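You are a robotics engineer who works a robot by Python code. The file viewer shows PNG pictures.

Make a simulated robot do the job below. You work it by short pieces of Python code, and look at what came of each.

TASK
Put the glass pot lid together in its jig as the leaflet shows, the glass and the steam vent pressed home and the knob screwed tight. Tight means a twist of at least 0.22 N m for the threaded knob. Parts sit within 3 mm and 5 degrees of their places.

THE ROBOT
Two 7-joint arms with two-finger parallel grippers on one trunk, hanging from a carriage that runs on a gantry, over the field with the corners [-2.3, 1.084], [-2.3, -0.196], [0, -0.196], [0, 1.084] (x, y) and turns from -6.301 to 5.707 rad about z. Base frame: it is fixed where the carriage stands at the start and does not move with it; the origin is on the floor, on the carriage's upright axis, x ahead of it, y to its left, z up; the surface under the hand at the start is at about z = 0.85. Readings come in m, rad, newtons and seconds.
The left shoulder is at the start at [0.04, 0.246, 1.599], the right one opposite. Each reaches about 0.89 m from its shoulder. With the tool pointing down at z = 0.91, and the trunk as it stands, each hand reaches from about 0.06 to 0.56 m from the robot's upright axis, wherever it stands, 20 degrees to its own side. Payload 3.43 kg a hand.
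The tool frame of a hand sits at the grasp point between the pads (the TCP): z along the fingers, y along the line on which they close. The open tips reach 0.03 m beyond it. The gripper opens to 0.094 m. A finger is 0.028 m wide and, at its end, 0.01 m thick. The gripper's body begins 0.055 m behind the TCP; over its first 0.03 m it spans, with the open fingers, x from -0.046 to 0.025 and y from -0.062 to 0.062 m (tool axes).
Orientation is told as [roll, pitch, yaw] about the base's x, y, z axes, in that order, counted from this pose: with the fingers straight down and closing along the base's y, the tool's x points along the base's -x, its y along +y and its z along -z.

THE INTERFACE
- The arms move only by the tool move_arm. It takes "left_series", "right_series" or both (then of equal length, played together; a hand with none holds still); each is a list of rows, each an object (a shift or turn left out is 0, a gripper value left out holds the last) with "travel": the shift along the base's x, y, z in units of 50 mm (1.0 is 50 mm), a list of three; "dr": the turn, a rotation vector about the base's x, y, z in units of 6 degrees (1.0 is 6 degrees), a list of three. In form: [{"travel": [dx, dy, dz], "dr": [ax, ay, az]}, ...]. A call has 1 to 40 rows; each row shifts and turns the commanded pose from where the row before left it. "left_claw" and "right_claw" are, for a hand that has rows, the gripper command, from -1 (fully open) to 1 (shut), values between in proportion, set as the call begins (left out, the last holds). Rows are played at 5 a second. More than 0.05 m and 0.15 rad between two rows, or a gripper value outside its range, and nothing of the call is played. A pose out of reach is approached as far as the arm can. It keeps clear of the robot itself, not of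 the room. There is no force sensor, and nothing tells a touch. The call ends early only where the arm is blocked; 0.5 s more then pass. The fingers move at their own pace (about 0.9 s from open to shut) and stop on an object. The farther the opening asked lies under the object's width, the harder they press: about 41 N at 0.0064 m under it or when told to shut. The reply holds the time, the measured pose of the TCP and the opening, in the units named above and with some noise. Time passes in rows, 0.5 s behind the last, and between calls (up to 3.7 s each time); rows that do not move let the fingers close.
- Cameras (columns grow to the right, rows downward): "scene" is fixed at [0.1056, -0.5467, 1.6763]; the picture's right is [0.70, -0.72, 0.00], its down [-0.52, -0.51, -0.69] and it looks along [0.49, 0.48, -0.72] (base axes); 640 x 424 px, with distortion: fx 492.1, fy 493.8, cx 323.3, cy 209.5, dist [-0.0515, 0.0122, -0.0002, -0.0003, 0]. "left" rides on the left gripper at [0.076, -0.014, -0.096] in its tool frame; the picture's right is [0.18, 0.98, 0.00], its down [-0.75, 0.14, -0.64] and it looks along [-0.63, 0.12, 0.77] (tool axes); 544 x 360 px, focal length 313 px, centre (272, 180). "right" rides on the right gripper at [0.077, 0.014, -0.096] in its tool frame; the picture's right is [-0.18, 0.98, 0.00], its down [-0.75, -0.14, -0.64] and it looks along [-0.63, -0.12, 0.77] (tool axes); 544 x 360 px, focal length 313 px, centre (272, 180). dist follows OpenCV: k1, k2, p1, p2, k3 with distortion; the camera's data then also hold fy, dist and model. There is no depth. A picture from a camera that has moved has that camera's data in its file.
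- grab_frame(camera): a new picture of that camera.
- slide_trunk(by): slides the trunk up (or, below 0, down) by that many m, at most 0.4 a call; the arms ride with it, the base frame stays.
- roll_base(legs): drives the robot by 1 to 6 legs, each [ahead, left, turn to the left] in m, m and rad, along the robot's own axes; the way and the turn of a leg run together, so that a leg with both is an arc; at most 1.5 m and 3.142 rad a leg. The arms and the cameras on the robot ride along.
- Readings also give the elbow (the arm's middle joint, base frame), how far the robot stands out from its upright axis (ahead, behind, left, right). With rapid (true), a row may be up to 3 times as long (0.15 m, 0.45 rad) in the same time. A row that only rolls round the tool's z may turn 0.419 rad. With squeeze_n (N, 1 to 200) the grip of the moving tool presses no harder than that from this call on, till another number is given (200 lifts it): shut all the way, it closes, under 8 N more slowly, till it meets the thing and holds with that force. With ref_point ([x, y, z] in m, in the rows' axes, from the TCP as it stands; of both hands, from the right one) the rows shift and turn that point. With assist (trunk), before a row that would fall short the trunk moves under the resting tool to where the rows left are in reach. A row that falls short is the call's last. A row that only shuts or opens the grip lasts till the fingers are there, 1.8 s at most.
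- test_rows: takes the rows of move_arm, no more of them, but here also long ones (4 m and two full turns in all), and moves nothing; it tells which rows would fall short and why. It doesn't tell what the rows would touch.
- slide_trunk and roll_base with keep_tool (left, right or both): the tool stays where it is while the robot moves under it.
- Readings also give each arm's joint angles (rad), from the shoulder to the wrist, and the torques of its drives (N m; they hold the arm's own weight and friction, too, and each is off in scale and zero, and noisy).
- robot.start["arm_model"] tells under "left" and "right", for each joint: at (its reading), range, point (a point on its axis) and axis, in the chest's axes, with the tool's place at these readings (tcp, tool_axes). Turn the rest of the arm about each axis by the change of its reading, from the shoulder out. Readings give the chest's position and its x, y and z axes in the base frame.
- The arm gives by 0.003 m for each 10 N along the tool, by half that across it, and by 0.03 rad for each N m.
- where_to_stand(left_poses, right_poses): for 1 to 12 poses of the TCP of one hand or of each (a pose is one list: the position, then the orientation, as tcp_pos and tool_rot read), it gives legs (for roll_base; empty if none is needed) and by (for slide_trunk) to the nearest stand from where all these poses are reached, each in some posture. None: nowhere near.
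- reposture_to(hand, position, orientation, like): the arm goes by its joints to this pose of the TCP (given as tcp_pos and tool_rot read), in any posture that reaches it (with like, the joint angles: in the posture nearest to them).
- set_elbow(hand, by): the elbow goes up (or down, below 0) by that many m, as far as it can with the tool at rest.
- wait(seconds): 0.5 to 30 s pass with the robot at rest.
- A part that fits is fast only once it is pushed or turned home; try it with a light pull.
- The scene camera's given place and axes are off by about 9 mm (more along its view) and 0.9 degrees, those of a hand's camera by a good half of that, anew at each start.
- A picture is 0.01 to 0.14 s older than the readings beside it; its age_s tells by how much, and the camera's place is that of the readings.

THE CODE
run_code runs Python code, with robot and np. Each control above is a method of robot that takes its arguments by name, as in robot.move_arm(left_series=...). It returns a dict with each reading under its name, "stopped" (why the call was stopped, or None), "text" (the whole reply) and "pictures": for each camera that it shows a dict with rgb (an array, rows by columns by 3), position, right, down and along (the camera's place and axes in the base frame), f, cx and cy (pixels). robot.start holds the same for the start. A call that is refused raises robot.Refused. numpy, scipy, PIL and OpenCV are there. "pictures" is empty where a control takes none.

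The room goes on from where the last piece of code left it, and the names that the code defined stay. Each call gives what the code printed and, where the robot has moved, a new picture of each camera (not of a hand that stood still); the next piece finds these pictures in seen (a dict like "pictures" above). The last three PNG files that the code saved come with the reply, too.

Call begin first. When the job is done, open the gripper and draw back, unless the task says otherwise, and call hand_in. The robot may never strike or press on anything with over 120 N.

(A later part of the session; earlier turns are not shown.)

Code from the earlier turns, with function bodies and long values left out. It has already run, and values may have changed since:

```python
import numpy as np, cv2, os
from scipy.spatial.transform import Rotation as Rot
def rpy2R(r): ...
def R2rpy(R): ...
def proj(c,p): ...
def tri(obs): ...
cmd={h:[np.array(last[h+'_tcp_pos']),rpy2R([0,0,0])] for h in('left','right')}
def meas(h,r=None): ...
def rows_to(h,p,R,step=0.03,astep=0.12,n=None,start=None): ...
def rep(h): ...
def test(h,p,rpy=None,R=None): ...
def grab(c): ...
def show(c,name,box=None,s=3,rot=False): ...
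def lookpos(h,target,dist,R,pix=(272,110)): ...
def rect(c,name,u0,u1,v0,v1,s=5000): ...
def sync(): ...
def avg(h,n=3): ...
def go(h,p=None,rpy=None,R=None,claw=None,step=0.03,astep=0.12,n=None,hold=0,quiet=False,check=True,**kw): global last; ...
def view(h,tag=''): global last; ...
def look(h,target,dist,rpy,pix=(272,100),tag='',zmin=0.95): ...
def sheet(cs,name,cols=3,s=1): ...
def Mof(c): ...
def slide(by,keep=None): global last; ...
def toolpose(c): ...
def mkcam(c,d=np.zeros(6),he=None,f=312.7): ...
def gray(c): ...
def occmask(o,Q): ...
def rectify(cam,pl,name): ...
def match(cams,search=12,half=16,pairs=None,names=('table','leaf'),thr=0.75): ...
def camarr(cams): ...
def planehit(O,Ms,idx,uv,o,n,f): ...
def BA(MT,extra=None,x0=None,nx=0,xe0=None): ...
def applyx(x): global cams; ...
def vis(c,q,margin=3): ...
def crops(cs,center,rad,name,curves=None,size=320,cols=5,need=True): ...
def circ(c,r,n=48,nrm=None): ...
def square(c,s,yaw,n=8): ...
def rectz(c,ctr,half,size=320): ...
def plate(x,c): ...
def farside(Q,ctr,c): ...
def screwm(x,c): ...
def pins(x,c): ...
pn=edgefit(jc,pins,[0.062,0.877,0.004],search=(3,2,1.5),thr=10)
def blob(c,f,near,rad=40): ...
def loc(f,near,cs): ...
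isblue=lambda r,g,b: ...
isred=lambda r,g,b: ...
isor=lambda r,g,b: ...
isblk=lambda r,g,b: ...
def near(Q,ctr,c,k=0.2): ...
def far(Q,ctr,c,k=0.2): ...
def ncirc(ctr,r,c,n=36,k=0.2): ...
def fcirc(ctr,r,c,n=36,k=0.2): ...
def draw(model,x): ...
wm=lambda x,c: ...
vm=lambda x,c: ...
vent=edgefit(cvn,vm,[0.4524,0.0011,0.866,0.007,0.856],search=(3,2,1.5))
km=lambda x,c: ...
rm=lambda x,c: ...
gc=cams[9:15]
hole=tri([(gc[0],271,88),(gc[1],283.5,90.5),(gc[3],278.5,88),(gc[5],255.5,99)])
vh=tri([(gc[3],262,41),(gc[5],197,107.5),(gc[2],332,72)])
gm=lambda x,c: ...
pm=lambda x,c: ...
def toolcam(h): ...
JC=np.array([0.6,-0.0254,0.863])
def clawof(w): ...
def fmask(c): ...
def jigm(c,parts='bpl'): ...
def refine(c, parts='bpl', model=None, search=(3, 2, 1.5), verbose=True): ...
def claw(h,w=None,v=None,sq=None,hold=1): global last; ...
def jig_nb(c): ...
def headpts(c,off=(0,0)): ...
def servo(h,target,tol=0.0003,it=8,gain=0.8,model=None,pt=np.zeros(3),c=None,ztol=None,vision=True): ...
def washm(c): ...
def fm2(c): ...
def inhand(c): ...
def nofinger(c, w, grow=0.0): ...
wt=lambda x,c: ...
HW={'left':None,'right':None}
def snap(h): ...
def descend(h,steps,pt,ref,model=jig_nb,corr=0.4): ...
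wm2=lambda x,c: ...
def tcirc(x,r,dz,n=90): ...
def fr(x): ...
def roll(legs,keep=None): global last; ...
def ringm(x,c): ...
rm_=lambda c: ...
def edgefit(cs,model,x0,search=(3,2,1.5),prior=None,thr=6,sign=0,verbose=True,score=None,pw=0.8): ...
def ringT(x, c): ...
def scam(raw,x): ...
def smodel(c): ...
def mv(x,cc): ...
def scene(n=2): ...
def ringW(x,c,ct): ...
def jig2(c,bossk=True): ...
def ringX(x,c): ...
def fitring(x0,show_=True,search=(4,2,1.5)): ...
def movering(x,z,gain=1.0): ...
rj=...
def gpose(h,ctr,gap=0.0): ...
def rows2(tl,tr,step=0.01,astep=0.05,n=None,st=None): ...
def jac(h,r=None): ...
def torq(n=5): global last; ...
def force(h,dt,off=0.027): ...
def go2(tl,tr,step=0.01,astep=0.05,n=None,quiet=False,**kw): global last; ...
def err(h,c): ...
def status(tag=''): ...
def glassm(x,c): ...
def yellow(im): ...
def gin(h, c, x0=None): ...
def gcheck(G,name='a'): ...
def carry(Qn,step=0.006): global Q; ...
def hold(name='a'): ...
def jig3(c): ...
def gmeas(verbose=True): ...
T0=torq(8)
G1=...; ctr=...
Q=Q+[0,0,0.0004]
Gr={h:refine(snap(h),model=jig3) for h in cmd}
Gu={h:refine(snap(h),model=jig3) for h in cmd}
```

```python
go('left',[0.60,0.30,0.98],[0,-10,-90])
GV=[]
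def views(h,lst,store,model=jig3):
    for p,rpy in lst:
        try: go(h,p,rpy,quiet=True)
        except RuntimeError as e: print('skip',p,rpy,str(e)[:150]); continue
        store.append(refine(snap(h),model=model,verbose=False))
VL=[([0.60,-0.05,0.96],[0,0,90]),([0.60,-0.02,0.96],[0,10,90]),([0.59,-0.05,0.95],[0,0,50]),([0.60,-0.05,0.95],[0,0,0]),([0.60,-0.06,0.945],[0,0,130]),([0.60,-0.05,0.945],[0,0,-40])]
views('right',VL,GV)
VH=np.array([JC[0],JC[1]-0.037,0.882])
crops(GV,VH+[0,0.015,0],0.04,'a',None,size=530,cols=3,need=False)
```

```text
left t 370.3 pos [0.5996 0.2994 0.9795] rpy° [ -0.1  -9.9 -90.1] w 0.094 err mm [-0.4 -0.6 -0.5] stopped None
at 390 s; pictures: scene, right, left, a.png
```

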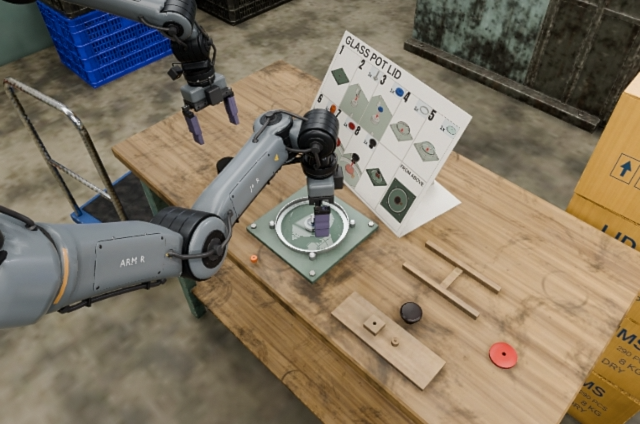

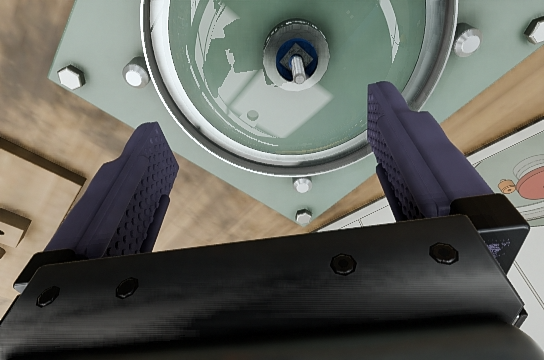

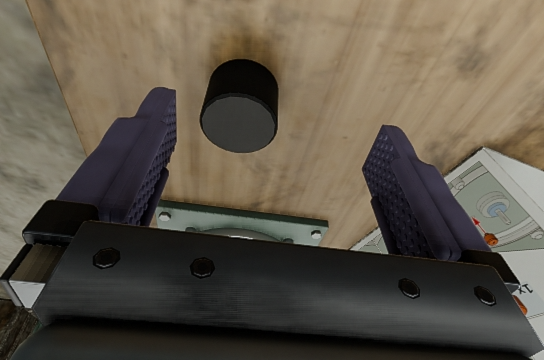

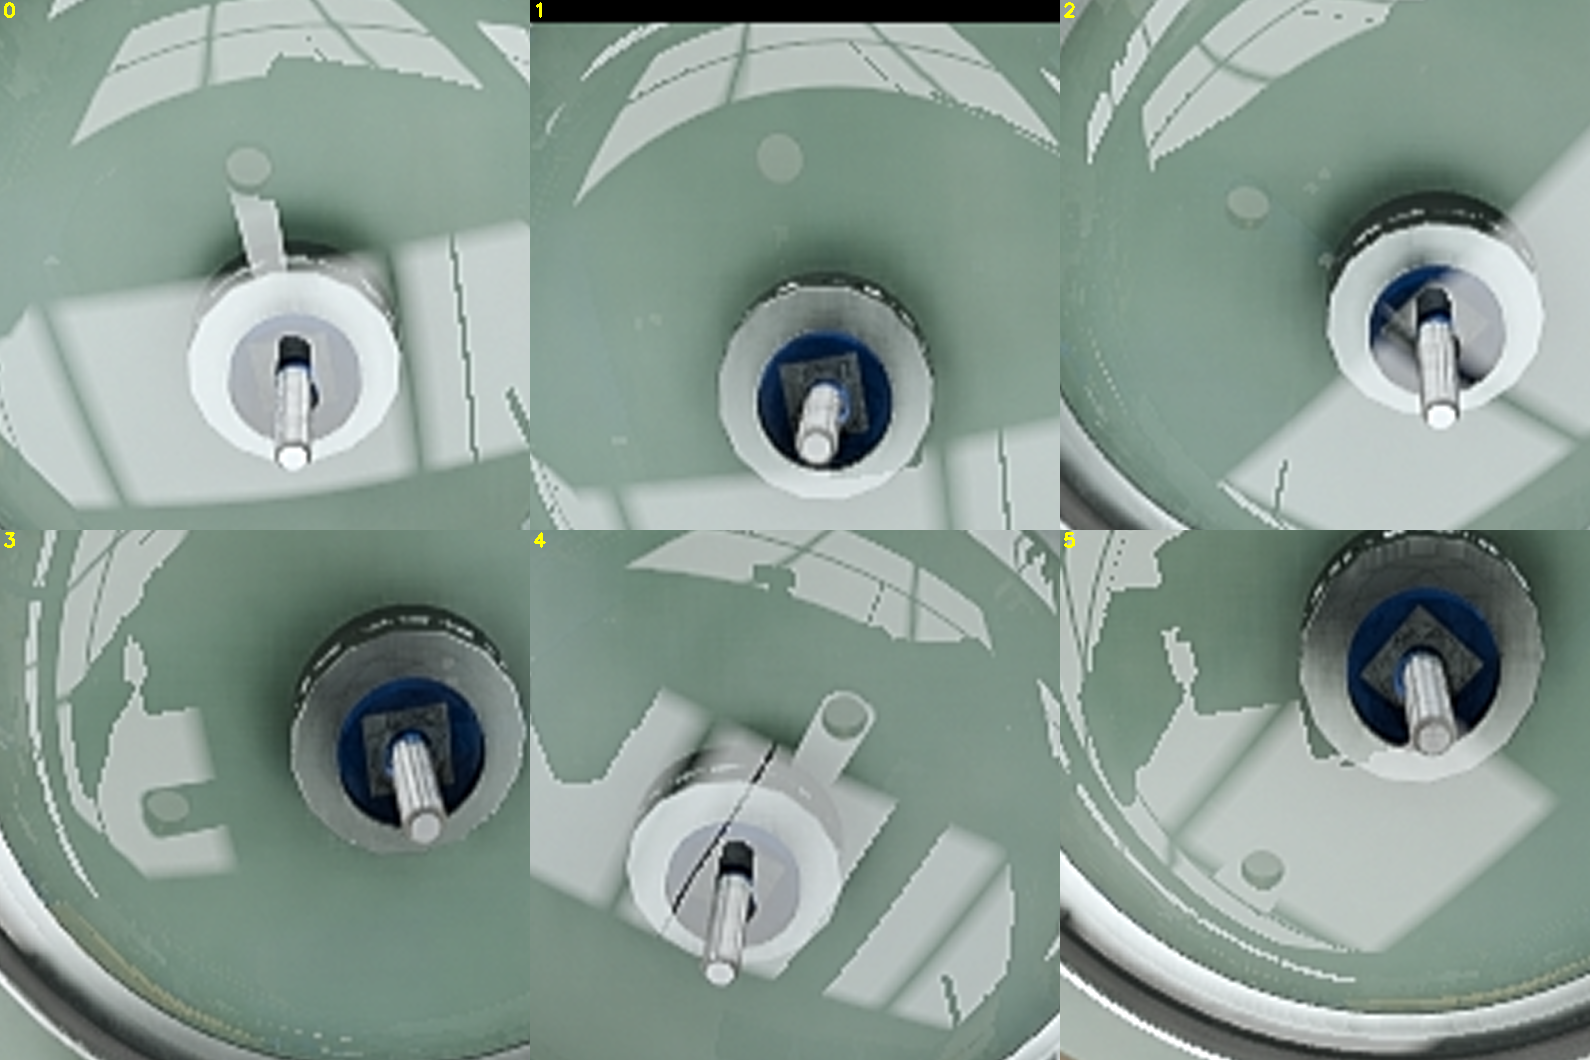

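```python
def vhm(x,c):
    Q_=circ(x[:3],x[3],32); return [Q_]
vh1=edgefit([GV[i] for i in(0,1,4,5,2)],vhm,[VH[0],VH[1],0.882,0.0032],search=(3,2,1.5),thr=5)
print(np.degrees(np.arctan2(vh1[0]-JC[0],-(vh1[1]-JC[1]))),np.hypot(*(vh1[:2]-JC[:2])))
vh0=edgefit([gc[i] for i in(1,3,5,4,2)],vhm,[*vh[0],0.0032],search=(2,1.5),thr=5)
ch0=edgefit([gc[i] for i in(0,1,3)],vhm,[*hole[0],0.0033],search=(2,1.5),thr=5)
crops(GV,vh1[:3],0.008,'a',vhm(vh1,0),size=260,cols=6,need=False)
```

```text
fit [ 0.5994 -0.0624  0.8837  0.0032] n 151 med 0.32
-0.8625331208099127 0.03705280601767888
fit [0.5801 0.2074 0.8988 0.0033] n 139 med 0.17
fit [0.5801 0.2444 0.8989 0.0034] n 95 med 0.07
at 390 s; pictures: a.png
```

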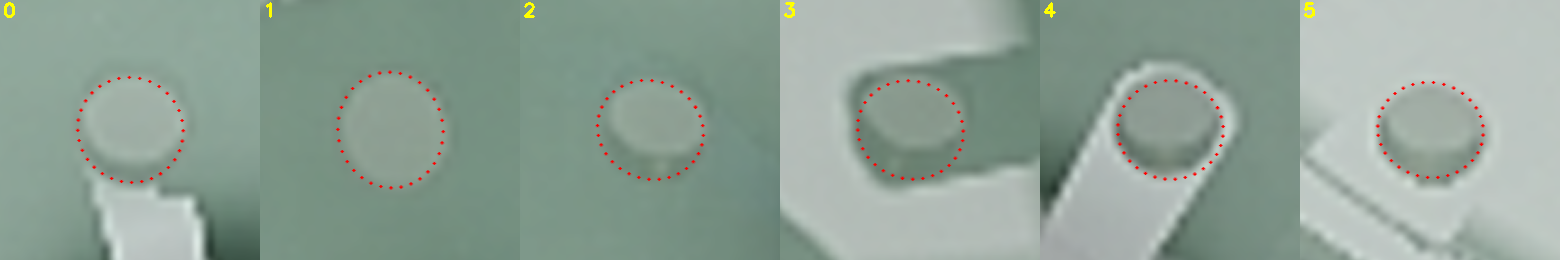

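```python
go('right',[JC[0],JC[1],0.945],[0,0,60],claw=clawof(0.026))
go('right',[JC[0],JC[1],0.919],[0,0,90],step=0.008)
c=servo('right',[JC[0],JC[1],0.9165],model=jig3,it=3,tol=0.0006,gain=0.7)
T0=torq(8); cb4=c
def press(h,steps,fmax,model=jig3,off=0.03):
    out=[]
    for dz in steps:
        go(h,cmd[h][0]+[0,0,-dz],quiet=True,step=0.001,check=False)
        T=torq(4); c=refine(snap(h),model=model,verbose=False,search=(2,1.5)); F=force(h,T[h]-T0[h],off)
        tip=c['p']+c['R'][:,2]*0.03
        print('tip',tip,'lag mm',((c['p']-cmd[h][0])*1000).round(1),'F',F.round(1),'rpy',np.degrees(R2rpy(c['R'])).round(1)); out.append(c)
        if -F[2]>fmax: break
    return out
PR=press('right',[0.002]*6,25)
```

```text
right t 393.8 pos [ 0.5996 -0.026   0.944 ] rpy° [ 0.2  0.6 60. ] w 0.0254 err mm [-0.4 -0.6 -1. ] stopped None
right t 395.2 pos [ 0.5981 -0.0275  0.9193] rpy° [ 0.1 -0.1 90.2] w 0.0254 err mm [-1.9 -2.1  0.3] stopped None
  e mm [ 0.66  1.33 -3.2 ] rpy [ 0.13  0.13 90.06] cmd-target [0.  0.  2.5]
  e mm [ 0.59 -0.09 -1.22] rpy [ 0.12  0.1  90.02] cmd-target [0.5 0.9 0.3]
  e mm [0.09 0.6  0.8 ] rpy [ 0.19  0.08 90.01] cmd-target [ 0.9  0.9 -0.6]
tip [ 0.5998 -0.0259  0.8842] lag mm [-1.  -1.3  0.3] F [ 0.1  0.4 -0. ] rpy [ 0.2  0.2 90. ]
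tip [ 0.6005 -0.0259  0.8826] lag mm [-0.3 -1.3  0.7] F [ 0.7  0.7 -2.2] rpy [ 0.1  0.1 90. ]
tip [ 0.6008 -0.0259  0.8825] lag mm [-0.1 -1.3  2.6] F [ 2.8  0.7 -7.8] rpy [-0.  0. 90.]
tip [ 0.602  -0.0257  0.8825] lag mm [ 1.1 -1.2  4.6] F [  2.1   0.9 -11.3] rpy [ 0.  -0.1 89.9]
tip [ 0.602  -0.0257  0.8826] lag mm [ 1.1 -1.2  6.7] F [  4.4   1.3 -15.5] rpy [ 0.  -0.1 89.9]
tip [ 0.6019 -0.0257  0.8827] lag mm [ 1.  -1.2  8.8] F [  5.3   1.1 -17.6] rpy [ 0.  -0.1 89.9]
at 414 s; pictures: scene, right
```

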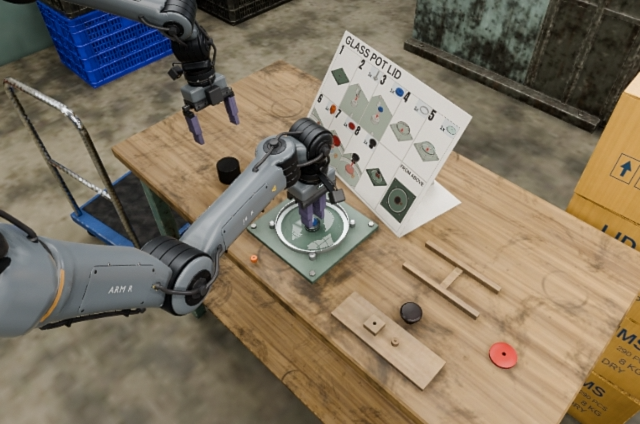

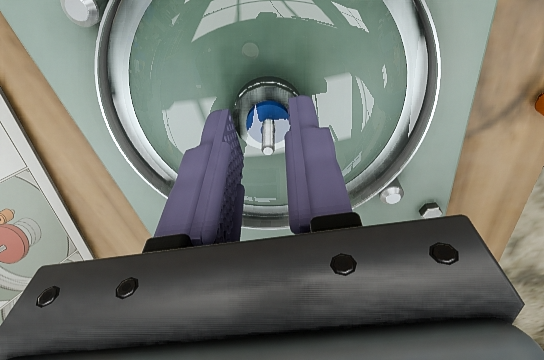

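```python
def press(h,steps,fmax,model=jig3,off=0.03,F=np.zeros(3),kx=0.00022):
    out=[]
    for dz in steps:
        go(h,cmd[h][0]+[-kx*F[0],-kx*F[1],-dz],quiet=True,step=0.001,check=False)
        T=torq(4); c=refine(snap(h),model=model,verbose=False,search=(2,1.5)); F=force(h,T[h]-T0[h],off)
        tip=c['p']+c['R'][:,2]*0.03
        print('tip',tip,'lag mm',((c['p']-cmd[h][0])*1000).round(1),'F',F.round(1),'rpy',np.degrees(R2rpy(c['R'])).round(1)); out.append(c)
        if -F[2]>fmax: break
    return out
PR+=press('right',[0.002]*7,38,F=np.array([5.3,1.1,0]))
crops([cb4,PR[1],PR[3],PR[5],PR[8],PR[-1]],JC+[0,-0.01,0.02],0.04,'a',None,size=530,cols=3,need=False)
```

```text
tip [ 0.6019 -0.0257  0.8827] lag mm [ 2.2 -0.9 10.8] F [  5.4   1.6 -22.9] rpy [ 0.  -0.1 90. ]
tip [ 0.6021 -0.0257  0.8825] lag mm [ 3.6 -0.6 12.6] F [  4.5   1.4 -26.1] rpy [ 0.  -0.1 89.9]
tip [ 0.6021 -0.0257  0.8825] lag mm [ 4.6 -0.3 14.6] F [  5.1   0.7 -29.8] rpy [-0.  -0.1 89.9]
tip [ 0.6021 -0.0257  0.8826] lag mm [ 5.6 -0.1 16.7] F [  5.3  -0.1 -33. ] rpy [-0.  -0.1 90. ]
tip [ 0.6021 -0.0257  0.8825] lag mm [ 6.9 -0.1 18.6] F [  4.5   0.1 -35.8] rpy [-0.  -0.1 90. ]
tip [ 0.6022 -0.0257  0.8825] lag mm [ 7.9 -0.1 20.6] F [  3.7   0.3 -38.8] rpy [-0.1 -0.1 90. ]
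at 429 s; pictures: scene, a.png
```

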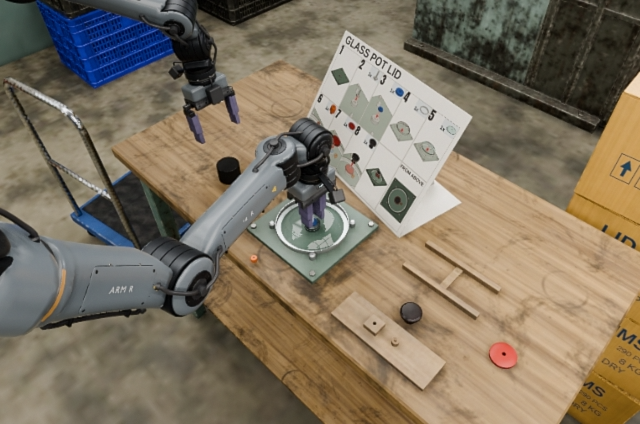

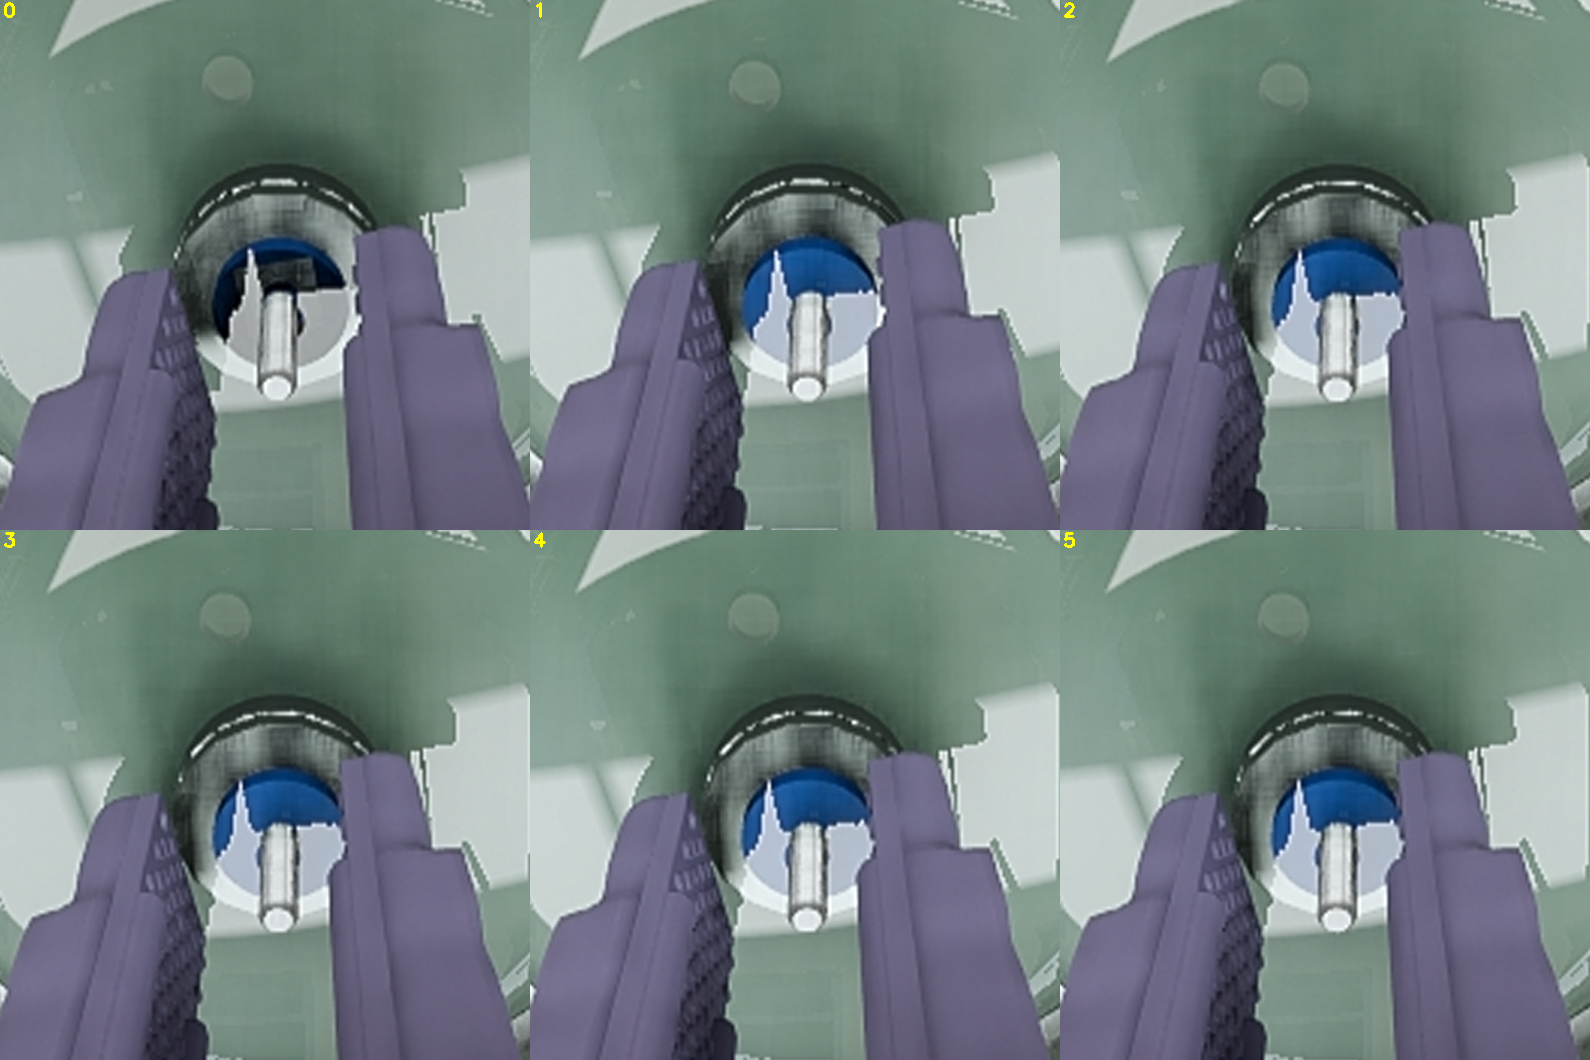

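```python
go('right',[JC[0]+0.002,JC[1]+0.001,0.9065],step=0.002,check=False)
go('right',[JC[0]+0.0025,JC[1]+0.001,0.916],step=0.002,check=False)
go('right',[JC[0],JC[1],0.95],step=0.01,claw=-1)
GV2=[]
views('right',[([0.60,-0.05,0.96],[0,0,90]),([0.60,-0.02,0.96],[0,10,90]),([0.60,-0.06,0.945],[0,0,130]),([0.59,-0.05,0.95],[0,0,50]),([0.60,-0.05,0.95],[0,0,0]),([0.60,-0.05,0.945],[0,0,-40])],GV2)
def vhm2(x,c):
    A=circ(x[:3],0.0033,32); B=circ(x[:3]-[0,0,x[3]],0.0033,32)
    return [(A,near(A,x[:3],c,0.0)),(B,far(B,x[:3],c,0.3))]
vh1b=edgefit(GV,vhm2,[0.5994,-0.0624,0.8835,0.004],search=(2,1.5,1.2),thr=4)
vh2=edgefit(GV2,vhm2,[0.6,-0.0624,0.8825,0.004],search=(2,1.5,1.2),thr=4)
crops(GV2,vh2[:3],0.008,'a',lambda c:[circ(vh2[:3],0.0033,24)]+draw(vhm2,vh2)(c)[1:],size=260,cols=6,need=False)
rj2=edgefit(GV2,ringm,rj,search=(2,1.5),prior=[0.003,0.003,0.0005,0.005,0.005,0.0003,0.0003,0.0003],thr=8)
rj1=edgefit(GV,ringm,rj,search=(2,1.5),prior=[0.003,0.003,0.0005,0.005,0.005,0.0003,0.0003,0.0003],thr=8)
crops([GV[0],GV2[0]],JC+[0,0,0.01],0.09,'b',None,size=800,need=False)
```

```text
right t 430.7 pos [ 0.6013 -0.027   0.9108] rpy° [ 0.1  0.  90. ] w 0.0251 err mm [-0.7 -2.6  4.3] stopped None
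right t 431.9 pos [ 0.6012 -0.0268  0.9142] rpy° [ 0.1  0.1 90. ] w 0.0259 err mm [-1.3 -2.4 -1.8] stopped None
right t 433.3 pos [ 0.5991 -0.0284  0.9491] rpy° [-0.1  0.1 90. ] w 0.094 err mm [-0.9 -3.  -0.9] stopped None
fit [ 0.5994 -0.0623  0.8835  0.0034] n 153 med 0.22
fit [ 0.6006 -0.0617  0.8834  0.0033] n 164 med 0.26
fit [ 0.6008 -0.0248  0.8626 -0.0001  0.0002  0.0805  0.011   0.0696] n 785 med 0.19
fit [ 0.6    -0.025   0.8626  0.0007 -0.0021  0.0804  0.0112  0.0697] n 786 med 0.2
at 446 s; pictures: scene, right, left, a.png, b.png
```

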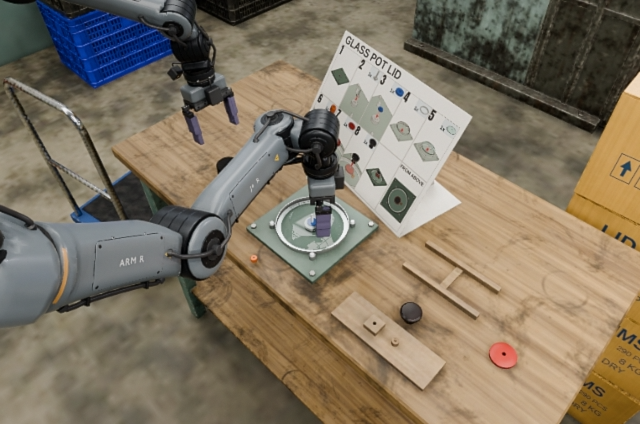

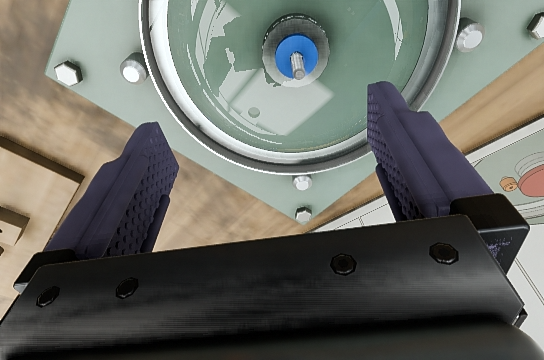

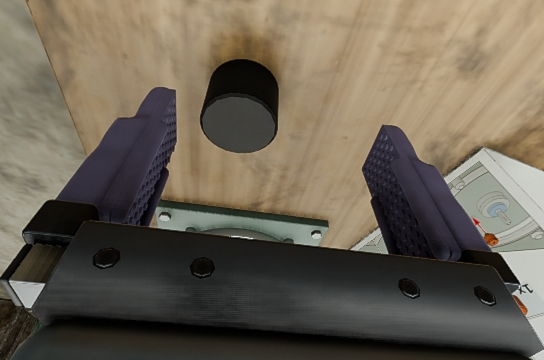

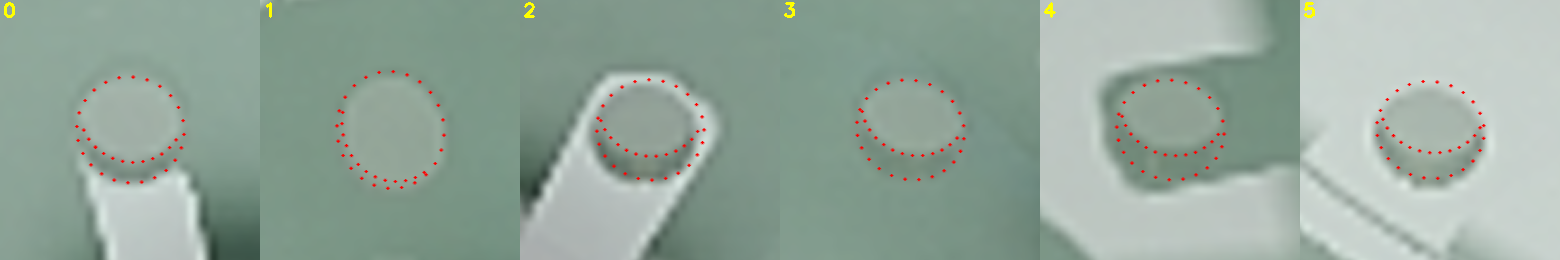

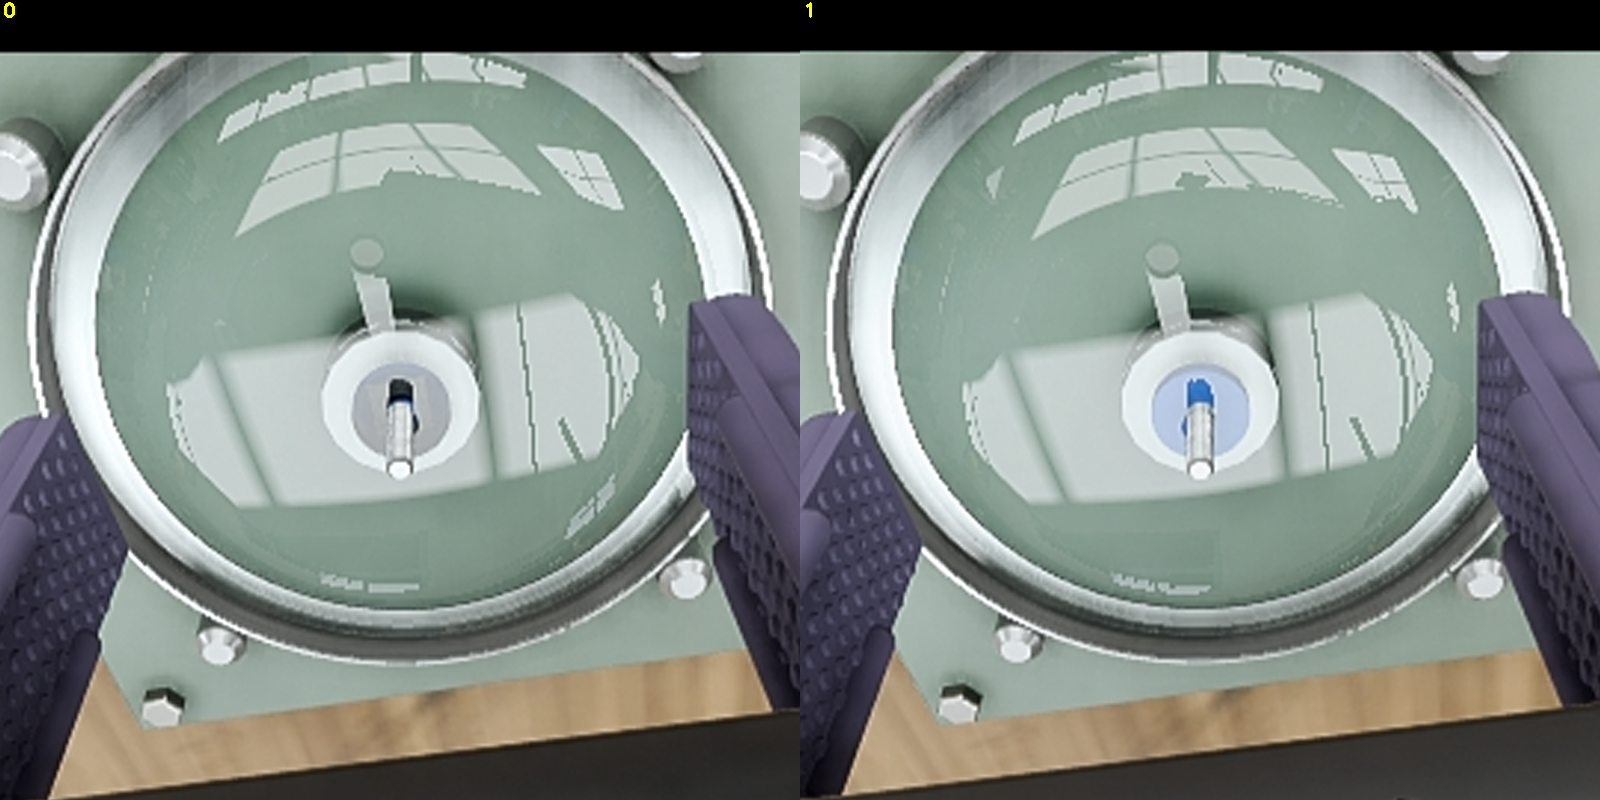

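```python
go('right',[0.58,-0.04,0.945],[0,0,30])
go('right',[0.56,-0.03,0.94],[0,0,90])
slide(0.075,'right')
go('right',[vent[0],vent[1],0.93],[0,0,90],claw=clawof(0.03),step=0.02)
ventm=lambda c:vm(vent,c)
c=refine(snap('right'),model=ventm)
go('right',cmd['right'][0]+[vent[0]-c['p'][0],vent[1]-c['p'][1],0.906-c['p'][2]],step=0.008)
c=refine(snap('right'),model=ventm)
crops([c],vent[:3],0.03,'a',draw(vm,vent),size=700,need=False)
```

```text
right t 450.9 pos [ 0.5811 -0.0432  0.9432] rpy° [ 0.   0.3 30.2] w 0.094 err mm [ 1.1 -3.2 -1.8] stopped None
right t 453.2 pos [ 0.5607 -0.0329  0.9391] rpy° [ 0.3  0.1 90. ] w 0.094 err mm [ 0.7 -2.9 -0.9] stopped None
chest [-0.0006, 0.0981, 1.4498] None
right t 457.2 pos [0.4499 0.0018 0.9309] rpy° [-0.6 -0.1 90.4] w 0.03 err mm [-2.3  1.2  0.9] stopped None
right refine d [ 0.79 -0.61 -0.13 -0.17 -0.22  0.  ] tool [0.4514 0.0014 0.9305] [-0.48 -0.1  90.33] vs cmd [-0.74  0.76  0.54]
right t 458.9 pos [ 0.4527 -0.0007  0.9063] rpy° [-0.5 -0.2 90.4] w 0.03 err mm [-0.2 -0.6  0.8] stopped None
right refine d [ 0.04  0.3   0.25  0.05 -0.   -0.  ] tool [ 0.4531 -0.0001  0.9059] [-0.49 -0.13 90.3 ] vs cmd [ 0.16 -0.01  0.48]
at 459 s; pictures: scene, right, left, a.png
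```

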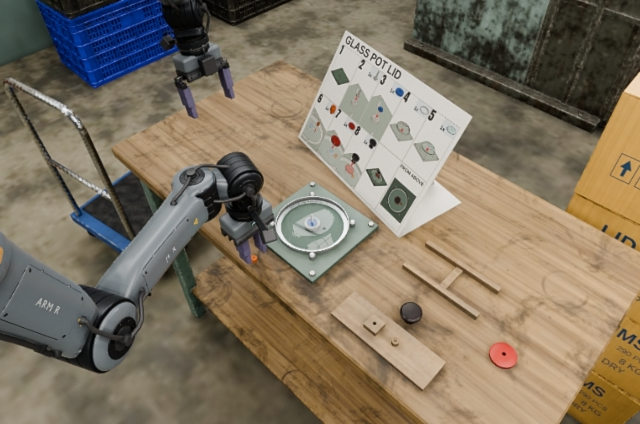

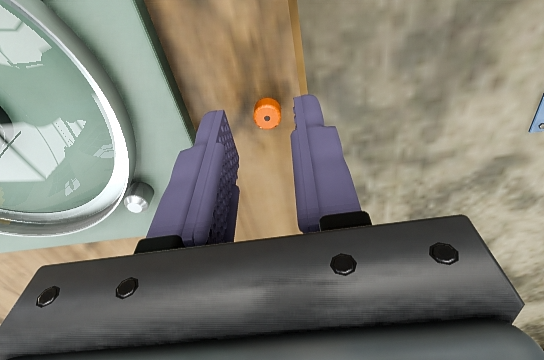

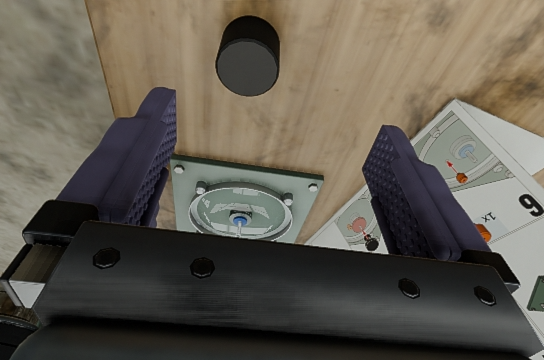

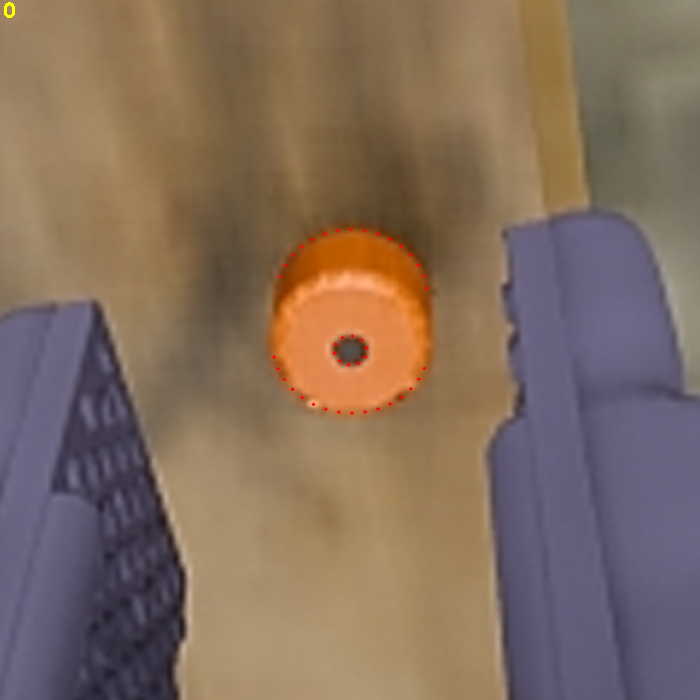

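```python
def level(h,c,rpy):
    Rw=rpy2R(np.radians(rpy)); cmd[h][1]=c['R']@np.eye(3) if False else Rot.from_matrix(c['R']@cmd[h][1].T).as_matrix()@cmd[h][1]; return Rw
Rw=level('right',c,[0,0,90])
go('right',cmd['right'][0]+[-0.0007,0.0005,-0.0175],R=Rw,step=0.004)
PT=np.array([0,0,0.027])
c=servo('right',[vent[0],vent[1],0.861],model=ventm,pt=PT,tol=0.0003,it=5,gain=0.5)
claw('right',0.019)
c0=refine(snap('right'),model=ventm)
claw('right',v=1,sq=7); last=robot.wait(seconds=1.0); print(last['right_grip_width'])
claw('right',v=1,sq=25)
c1=snap('right')
go('right',cmd['right'][0]+[0,0,0.035],step=0.008)
c2=snap('right')
crops([inhand(c) for c in(c0,c1,c2)],[0,0,0.026],0.018,'a',[circ([0,0,0.0224],0.0014,10),circ([0,0,0.0234],0.0068,24),circ([0,0,0.0315],0.0068,24)],size=530,need=False)
```

```text
right t 460.7 pos [ 0.4512 -0.0006  0.8874] rpy° [ 0.2 -0.1 90. ] w 0.03 err mm [-1.  -1.  -0.6] stopped None
  e mm [-0.14  0.82 -0.11] rpy [ 0.17 -0.06 89.94] cmd-target [ 0.  -0.3 -0. ]
  e mm [-0.29 -0.75 -0.06] rpy [ 0.14 -0.08 89.91] cmd-target [-0.   0.2 -0.1]
  e mm [ 0.3   0.14 -0.22] rpy [ 0.16 -0.07 89.94] cmd-target [-0.2 -0.2 -0.1]
right width 0.0189
right refine d [ 0.67 -0.66 -0.31 -0.08 -0.07 -0.  ] tool [ 0.4523 -0.0002  0.888 ] [ 0.17 -0.07 89.97] vs cmd [ 0.32 -0.64  0.13]
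right width 0.0129
0.0129
right width 0.0127
right t 471.0 pos [0.4512 0.     0.9223] rpy° [ 0.2  0.  90. ] w 0.0127 err mm [-0.8 -0.4 -0.6] stopped None
at 472 s; pictures: scene, right, a.png
```

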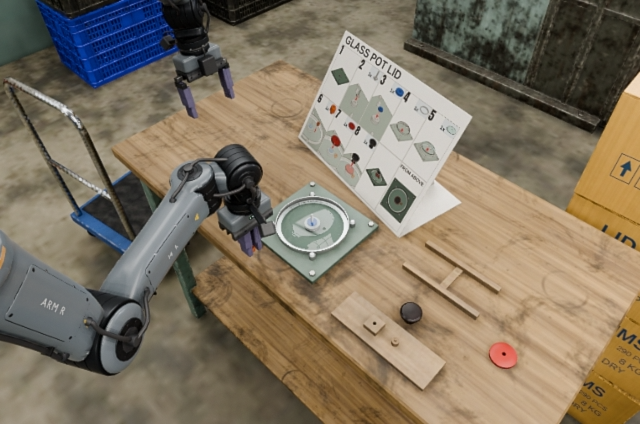

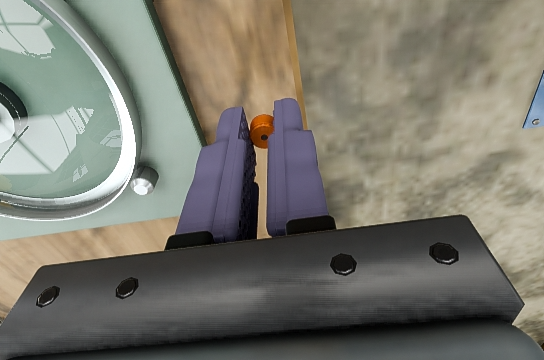

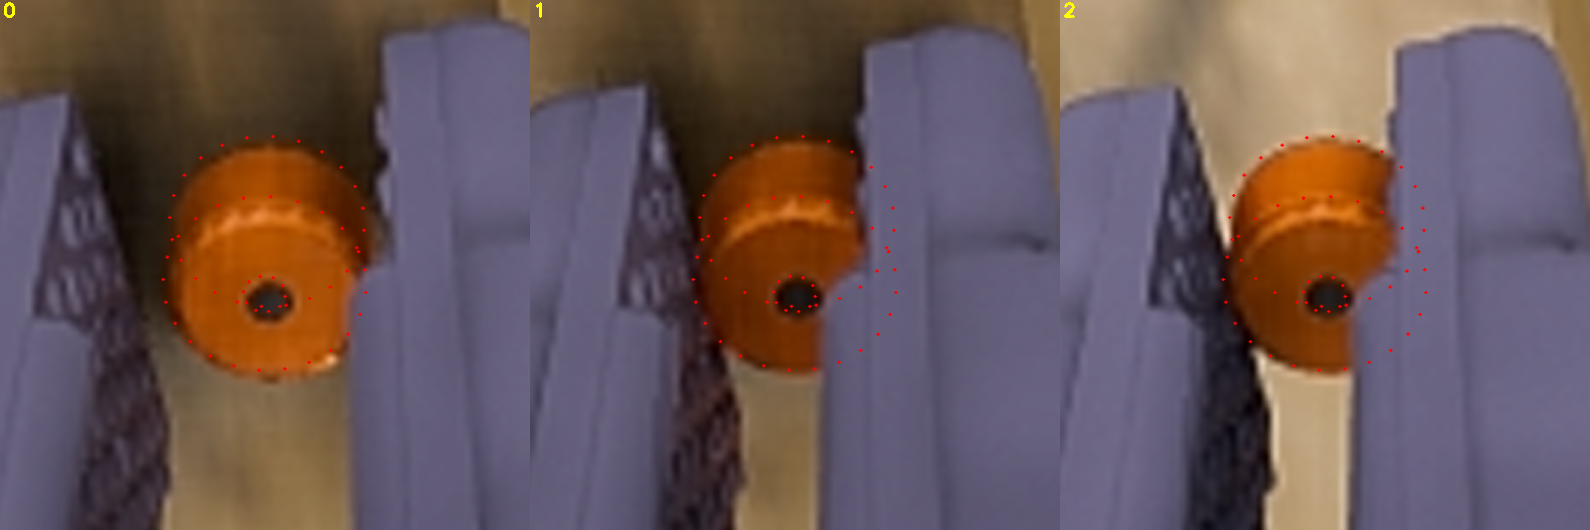

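```python
t=inhand(c2); t['mask']=nofinger(c2,0.0135)
def vt(x,c):
    A=circ([x[0],x[1],0.0224],0.0014,16); B=circ([x[0],x[1],0.0234],0.0068,48); C=circ([x[2],x[1],0.0315],0.0068,48)
    return [A,(B,B[:,0]<x[0]-0.002),(C,C[:,0]>x[2]+0.002)]
vx=edgefit([t],vt,[-0.0003,0.0001,-0.0003],search=(2,1.5,1.2),thr=6)
PT=np.array([vx[2]+(vx[2]-vx[0])*0.3,vx[1],0.037]); print(PT)
HW['right']=np.vstack([circ([0,0,0.0224],0.008),circ([0,0,0.0315],0.008)])
go('right',[0.47,-0.01,0.935],step=0.01)
go('right',[0.54,-0.0617,0.942],step=0.02)
go('right',[0.6006,-0.0617,0.942],step=0.02)
c=refine(snap('right'),model=jig3)
def jig4(c): return jig2(c)+[a for a in ringm(rj2,c)]
c4=refine(c,model=jig4)
for cc in(c,c4): edgefit([cc],lambda x,c:vhm2([x[0],x[1],vh2[2],vh2[3]],c),vh2[:2],search=(2,1.5,1.2),thr=4)
crops([c,c4],vh2[:3],0.02,'a',lambda c:[circ(vh2[:3],0.0033,24)]+draw(vhm2,vh2)(c)[1:],size=700,need=False)
```

```text
fit [-0.0004  0.0002 -0.0002] n 33 med 0.19
[-0.0002  0.0002  0.037 ]
right t 472.6 pos [ 0.4696 -0.0099  0.9343] rpy° [ 0.2 -0.1 90. ] w 0.0127 err mm [-0.4  0.1 -0.7] stopped None
right t 474.0 pos [ 0.5388 -0.0613  0.9427] rpy° [ 0.2 -0.1 90. ] w 0.0127 err mm [-1.2  0.4  0.7] stopped None
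right t 475.3 pos [ 0.5995 -0.0615  0.9422] rpy° [ 0.2 -0.1 90. ] w 0.0127 err mm [-1.1  0.2  0.2] stopped None
right refine d [ 0.73  0.   -0.27 -0.05 -0.38 -0.46] tool [ 0.6003 -0.061   0.9421] [ 0.21 -0.07 89.94] vs cmd [-0.33  0.68  0.13]
right refine d [ 0.06  0.13  0.02  0.13 -0.16 -0.27] tool [ 0.5996 -0.0609  0.9424] [ 0.22 -0.08 89.95] vs cmd [-0.99  0.81  0.43]
Traceback (most recent call last):
  File "code48", line 17, in edgefit
    Q,T,K=pts(x,c); K=K&(((Q-c['position'])@c['along'])>0.02)
          ~~~^^^^^
  File "code48", line 6, in pts
    for cv_ in model(x,c):
               ~~~~~^^^^^
  File "code73", line 15, in <lambda>
    for cc in(c,c4): edgefit([cc],lambda x,c:vhm2([x[0],x[1],vh2[2],vh2[3]],c),vh2[:2],search=(2,1.5,1.2),thr=4)
                                             ~~~~^^^^^^^^^^^^^^^^^^^^^^^^^^^^^
  File "code70", line 8, in vhm2
    A=circ(x[:3],0.0033,32); B=circ(x[:3]-[0,0,x[3]],0.0033,32)
                                    ~~~~~^~~~~~~~~~~
TypeError: unsupported operand type(s) for -: 'list' and 'list'
at 476 s; pictures: scene, right
```

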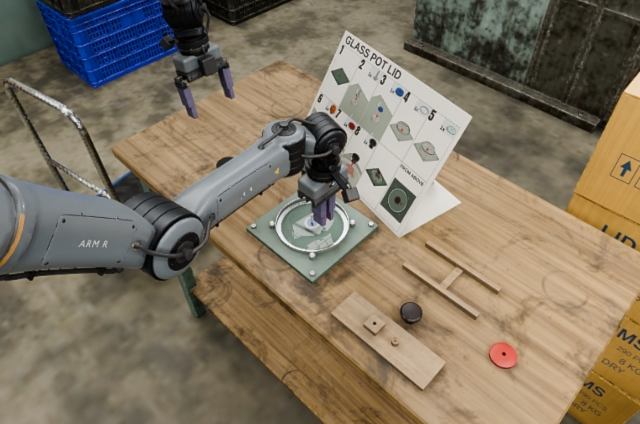

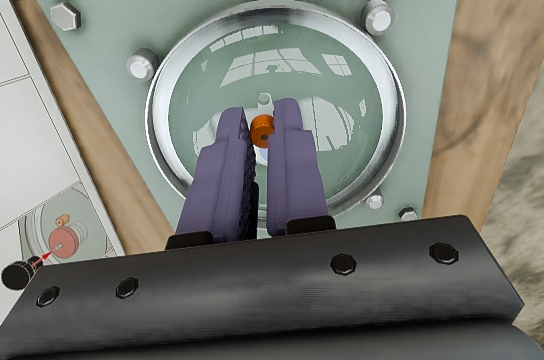

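```python
def ringref(c): return ringm(rj2,c)+pins(pn,c)
hm=lambda x,c:vhm2(np.array([x[0],x[1],vh2[2],vh2[3]]),c)
ca=refine(c,model=ringref); h1=edgefit([ca],hm,vh2[:2],search=(2,1.5,1.2),thr=4)
go('right',cmd['right'][0]+[0.0008,-0.0005,-0.008],step=0.004)
cb_=refine(snap('right'),model=ringref); h2=edgefit([cb_],hm,vh2[:2],search=(2,1.5,1.2),thr=4)
print(h1.round(5),h2.round(5))
crops([ca,cb_],vh2[:3],0.015,'a',lambda c:[circ(np.r_[(h1+h2)/2,vh2[2]],0.0033,24)],size=700,need=False)
```

```text
right refine d [ 0.05  0.13  0.06  0.08 -0.08 -0.07] tool [ 0.5996 -0.0609  0.9425] [ 0.23 -0.07 89.96] vs cmd [-1.    0.8   0.46]
fit [ 0.5999 -0.0618] n 23 med 0.08
right t 476.8 pos [ 0.6017 -0.0623  0.9343] rpy° [ 0.2 -0.1 90. ] w 0.0127 err mm [ 0.3 -0.1  0.3] stopped None
right refine d [ 0.13 -0.2  -0.5  -0.02 -0.16 -0.05] tool [ 0.6014 -0.0616  0.9344] [ 0.16 -0.07 89.89] vs cmd [-0.01  0.56  0.41]
fit [ 0.6006 -0.0621] n 20 med 0.11
[ 0.5999 -0.0618] [ 0.6006 -0.0621]
at 477 s; pictures: scene, right, a.png
```

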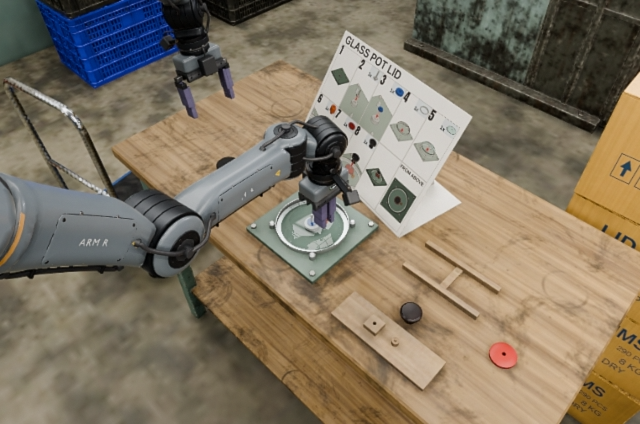

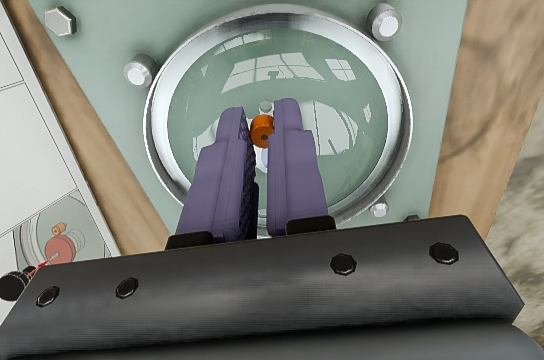

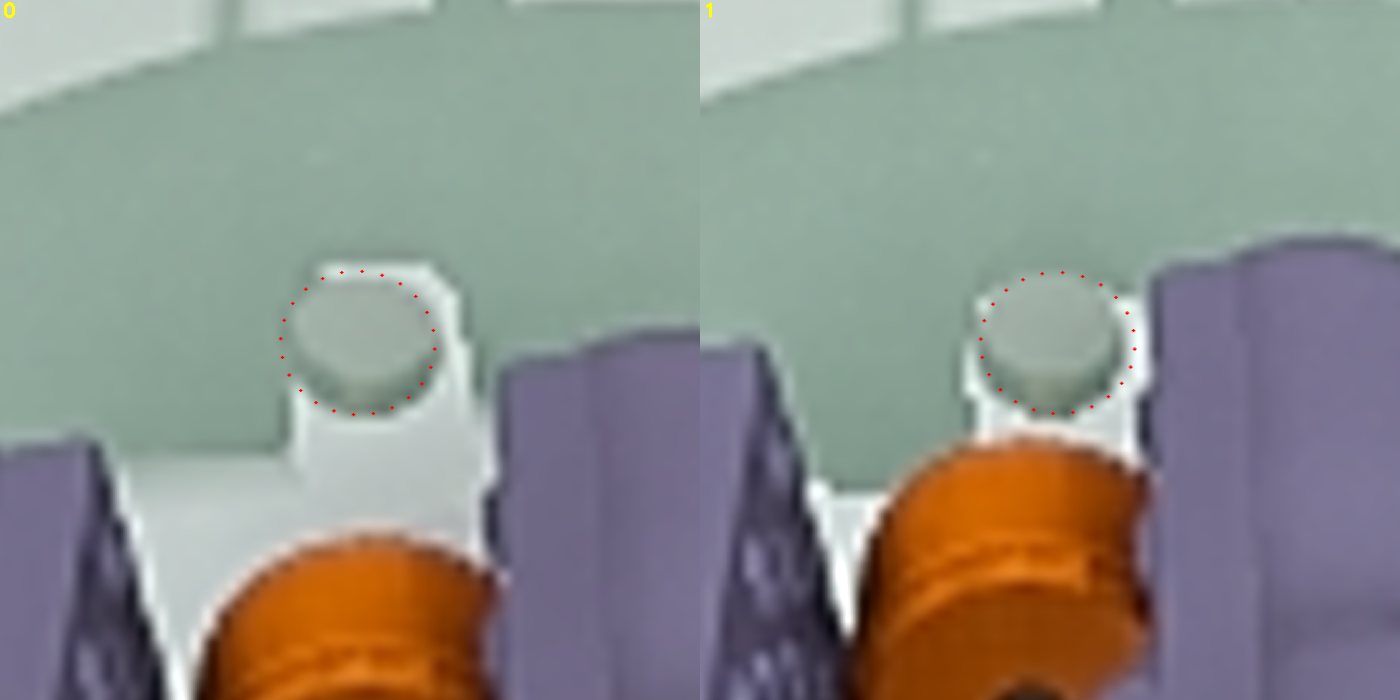

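```python
def lipref(c):
    C=circ([rj2[0],rj2[1],0.8645],0.0697,180); return [C]
def lipref2(c): return lipref(c)+pins(pn,c)+jig2(c,False)[4:]
for mdl in(lipref,lipref2):
    for cc in(ca,cb_):
        d=mkcam(cc['raw']); d['raw']=cc['raw']; d['mask']=cc['mask']
        r=refine(d,model=mdl,search=(3,2,1.5,1.2)); hh=edgefit([r],hm,vh2[:2],search=(2,1.5,1.2),thr=4,verbose=False); print('   hole',(hh*1000).round(2))
crops([r],JC,0.11,'a',draw(lambda x,c:lipref2(c),0),size=1100,need=False)
```

```text
right refine d [ 0.84  0.27 -0.12 -0.09 -0.34 -0.12] tool [ 0.6004 -0.0608  0.9423] [ 0.21 -0.06 89.96] vs cmd [-1.01  1.44  8.29]
   hole [600.67 -61.84]
right refine d [ 0.21  0.02 -0.44 -0.21 -0.15 -0.03] tool [ 0.6015 -0.0614  0.9345] [ 0.16 -0.05 89.89] vs cmd [0.06 0.78 0.47]
   hole [600.69 -61.81]
right refine d [ 0.82  0.23 -0.24  0.03 -0.43 -0.38] tool [ 0.6004 -0.0608  0.9422] [ 0.21 -0.07 89.94] vs cmd [-1.04  1.4   8.16]
   hole [600.63 -61.93]
right refine d [ 0.17 -0.03 -0.65  0.07 -0.07 -0.25] tool [ 0.6014 -0.0615  0.9343] [ 0.16 -0.07 89.87] vs cmd [0.03 0.73 0.26]
   hole [600.62 -61.94]
at 477 s; pictures: a.png
```

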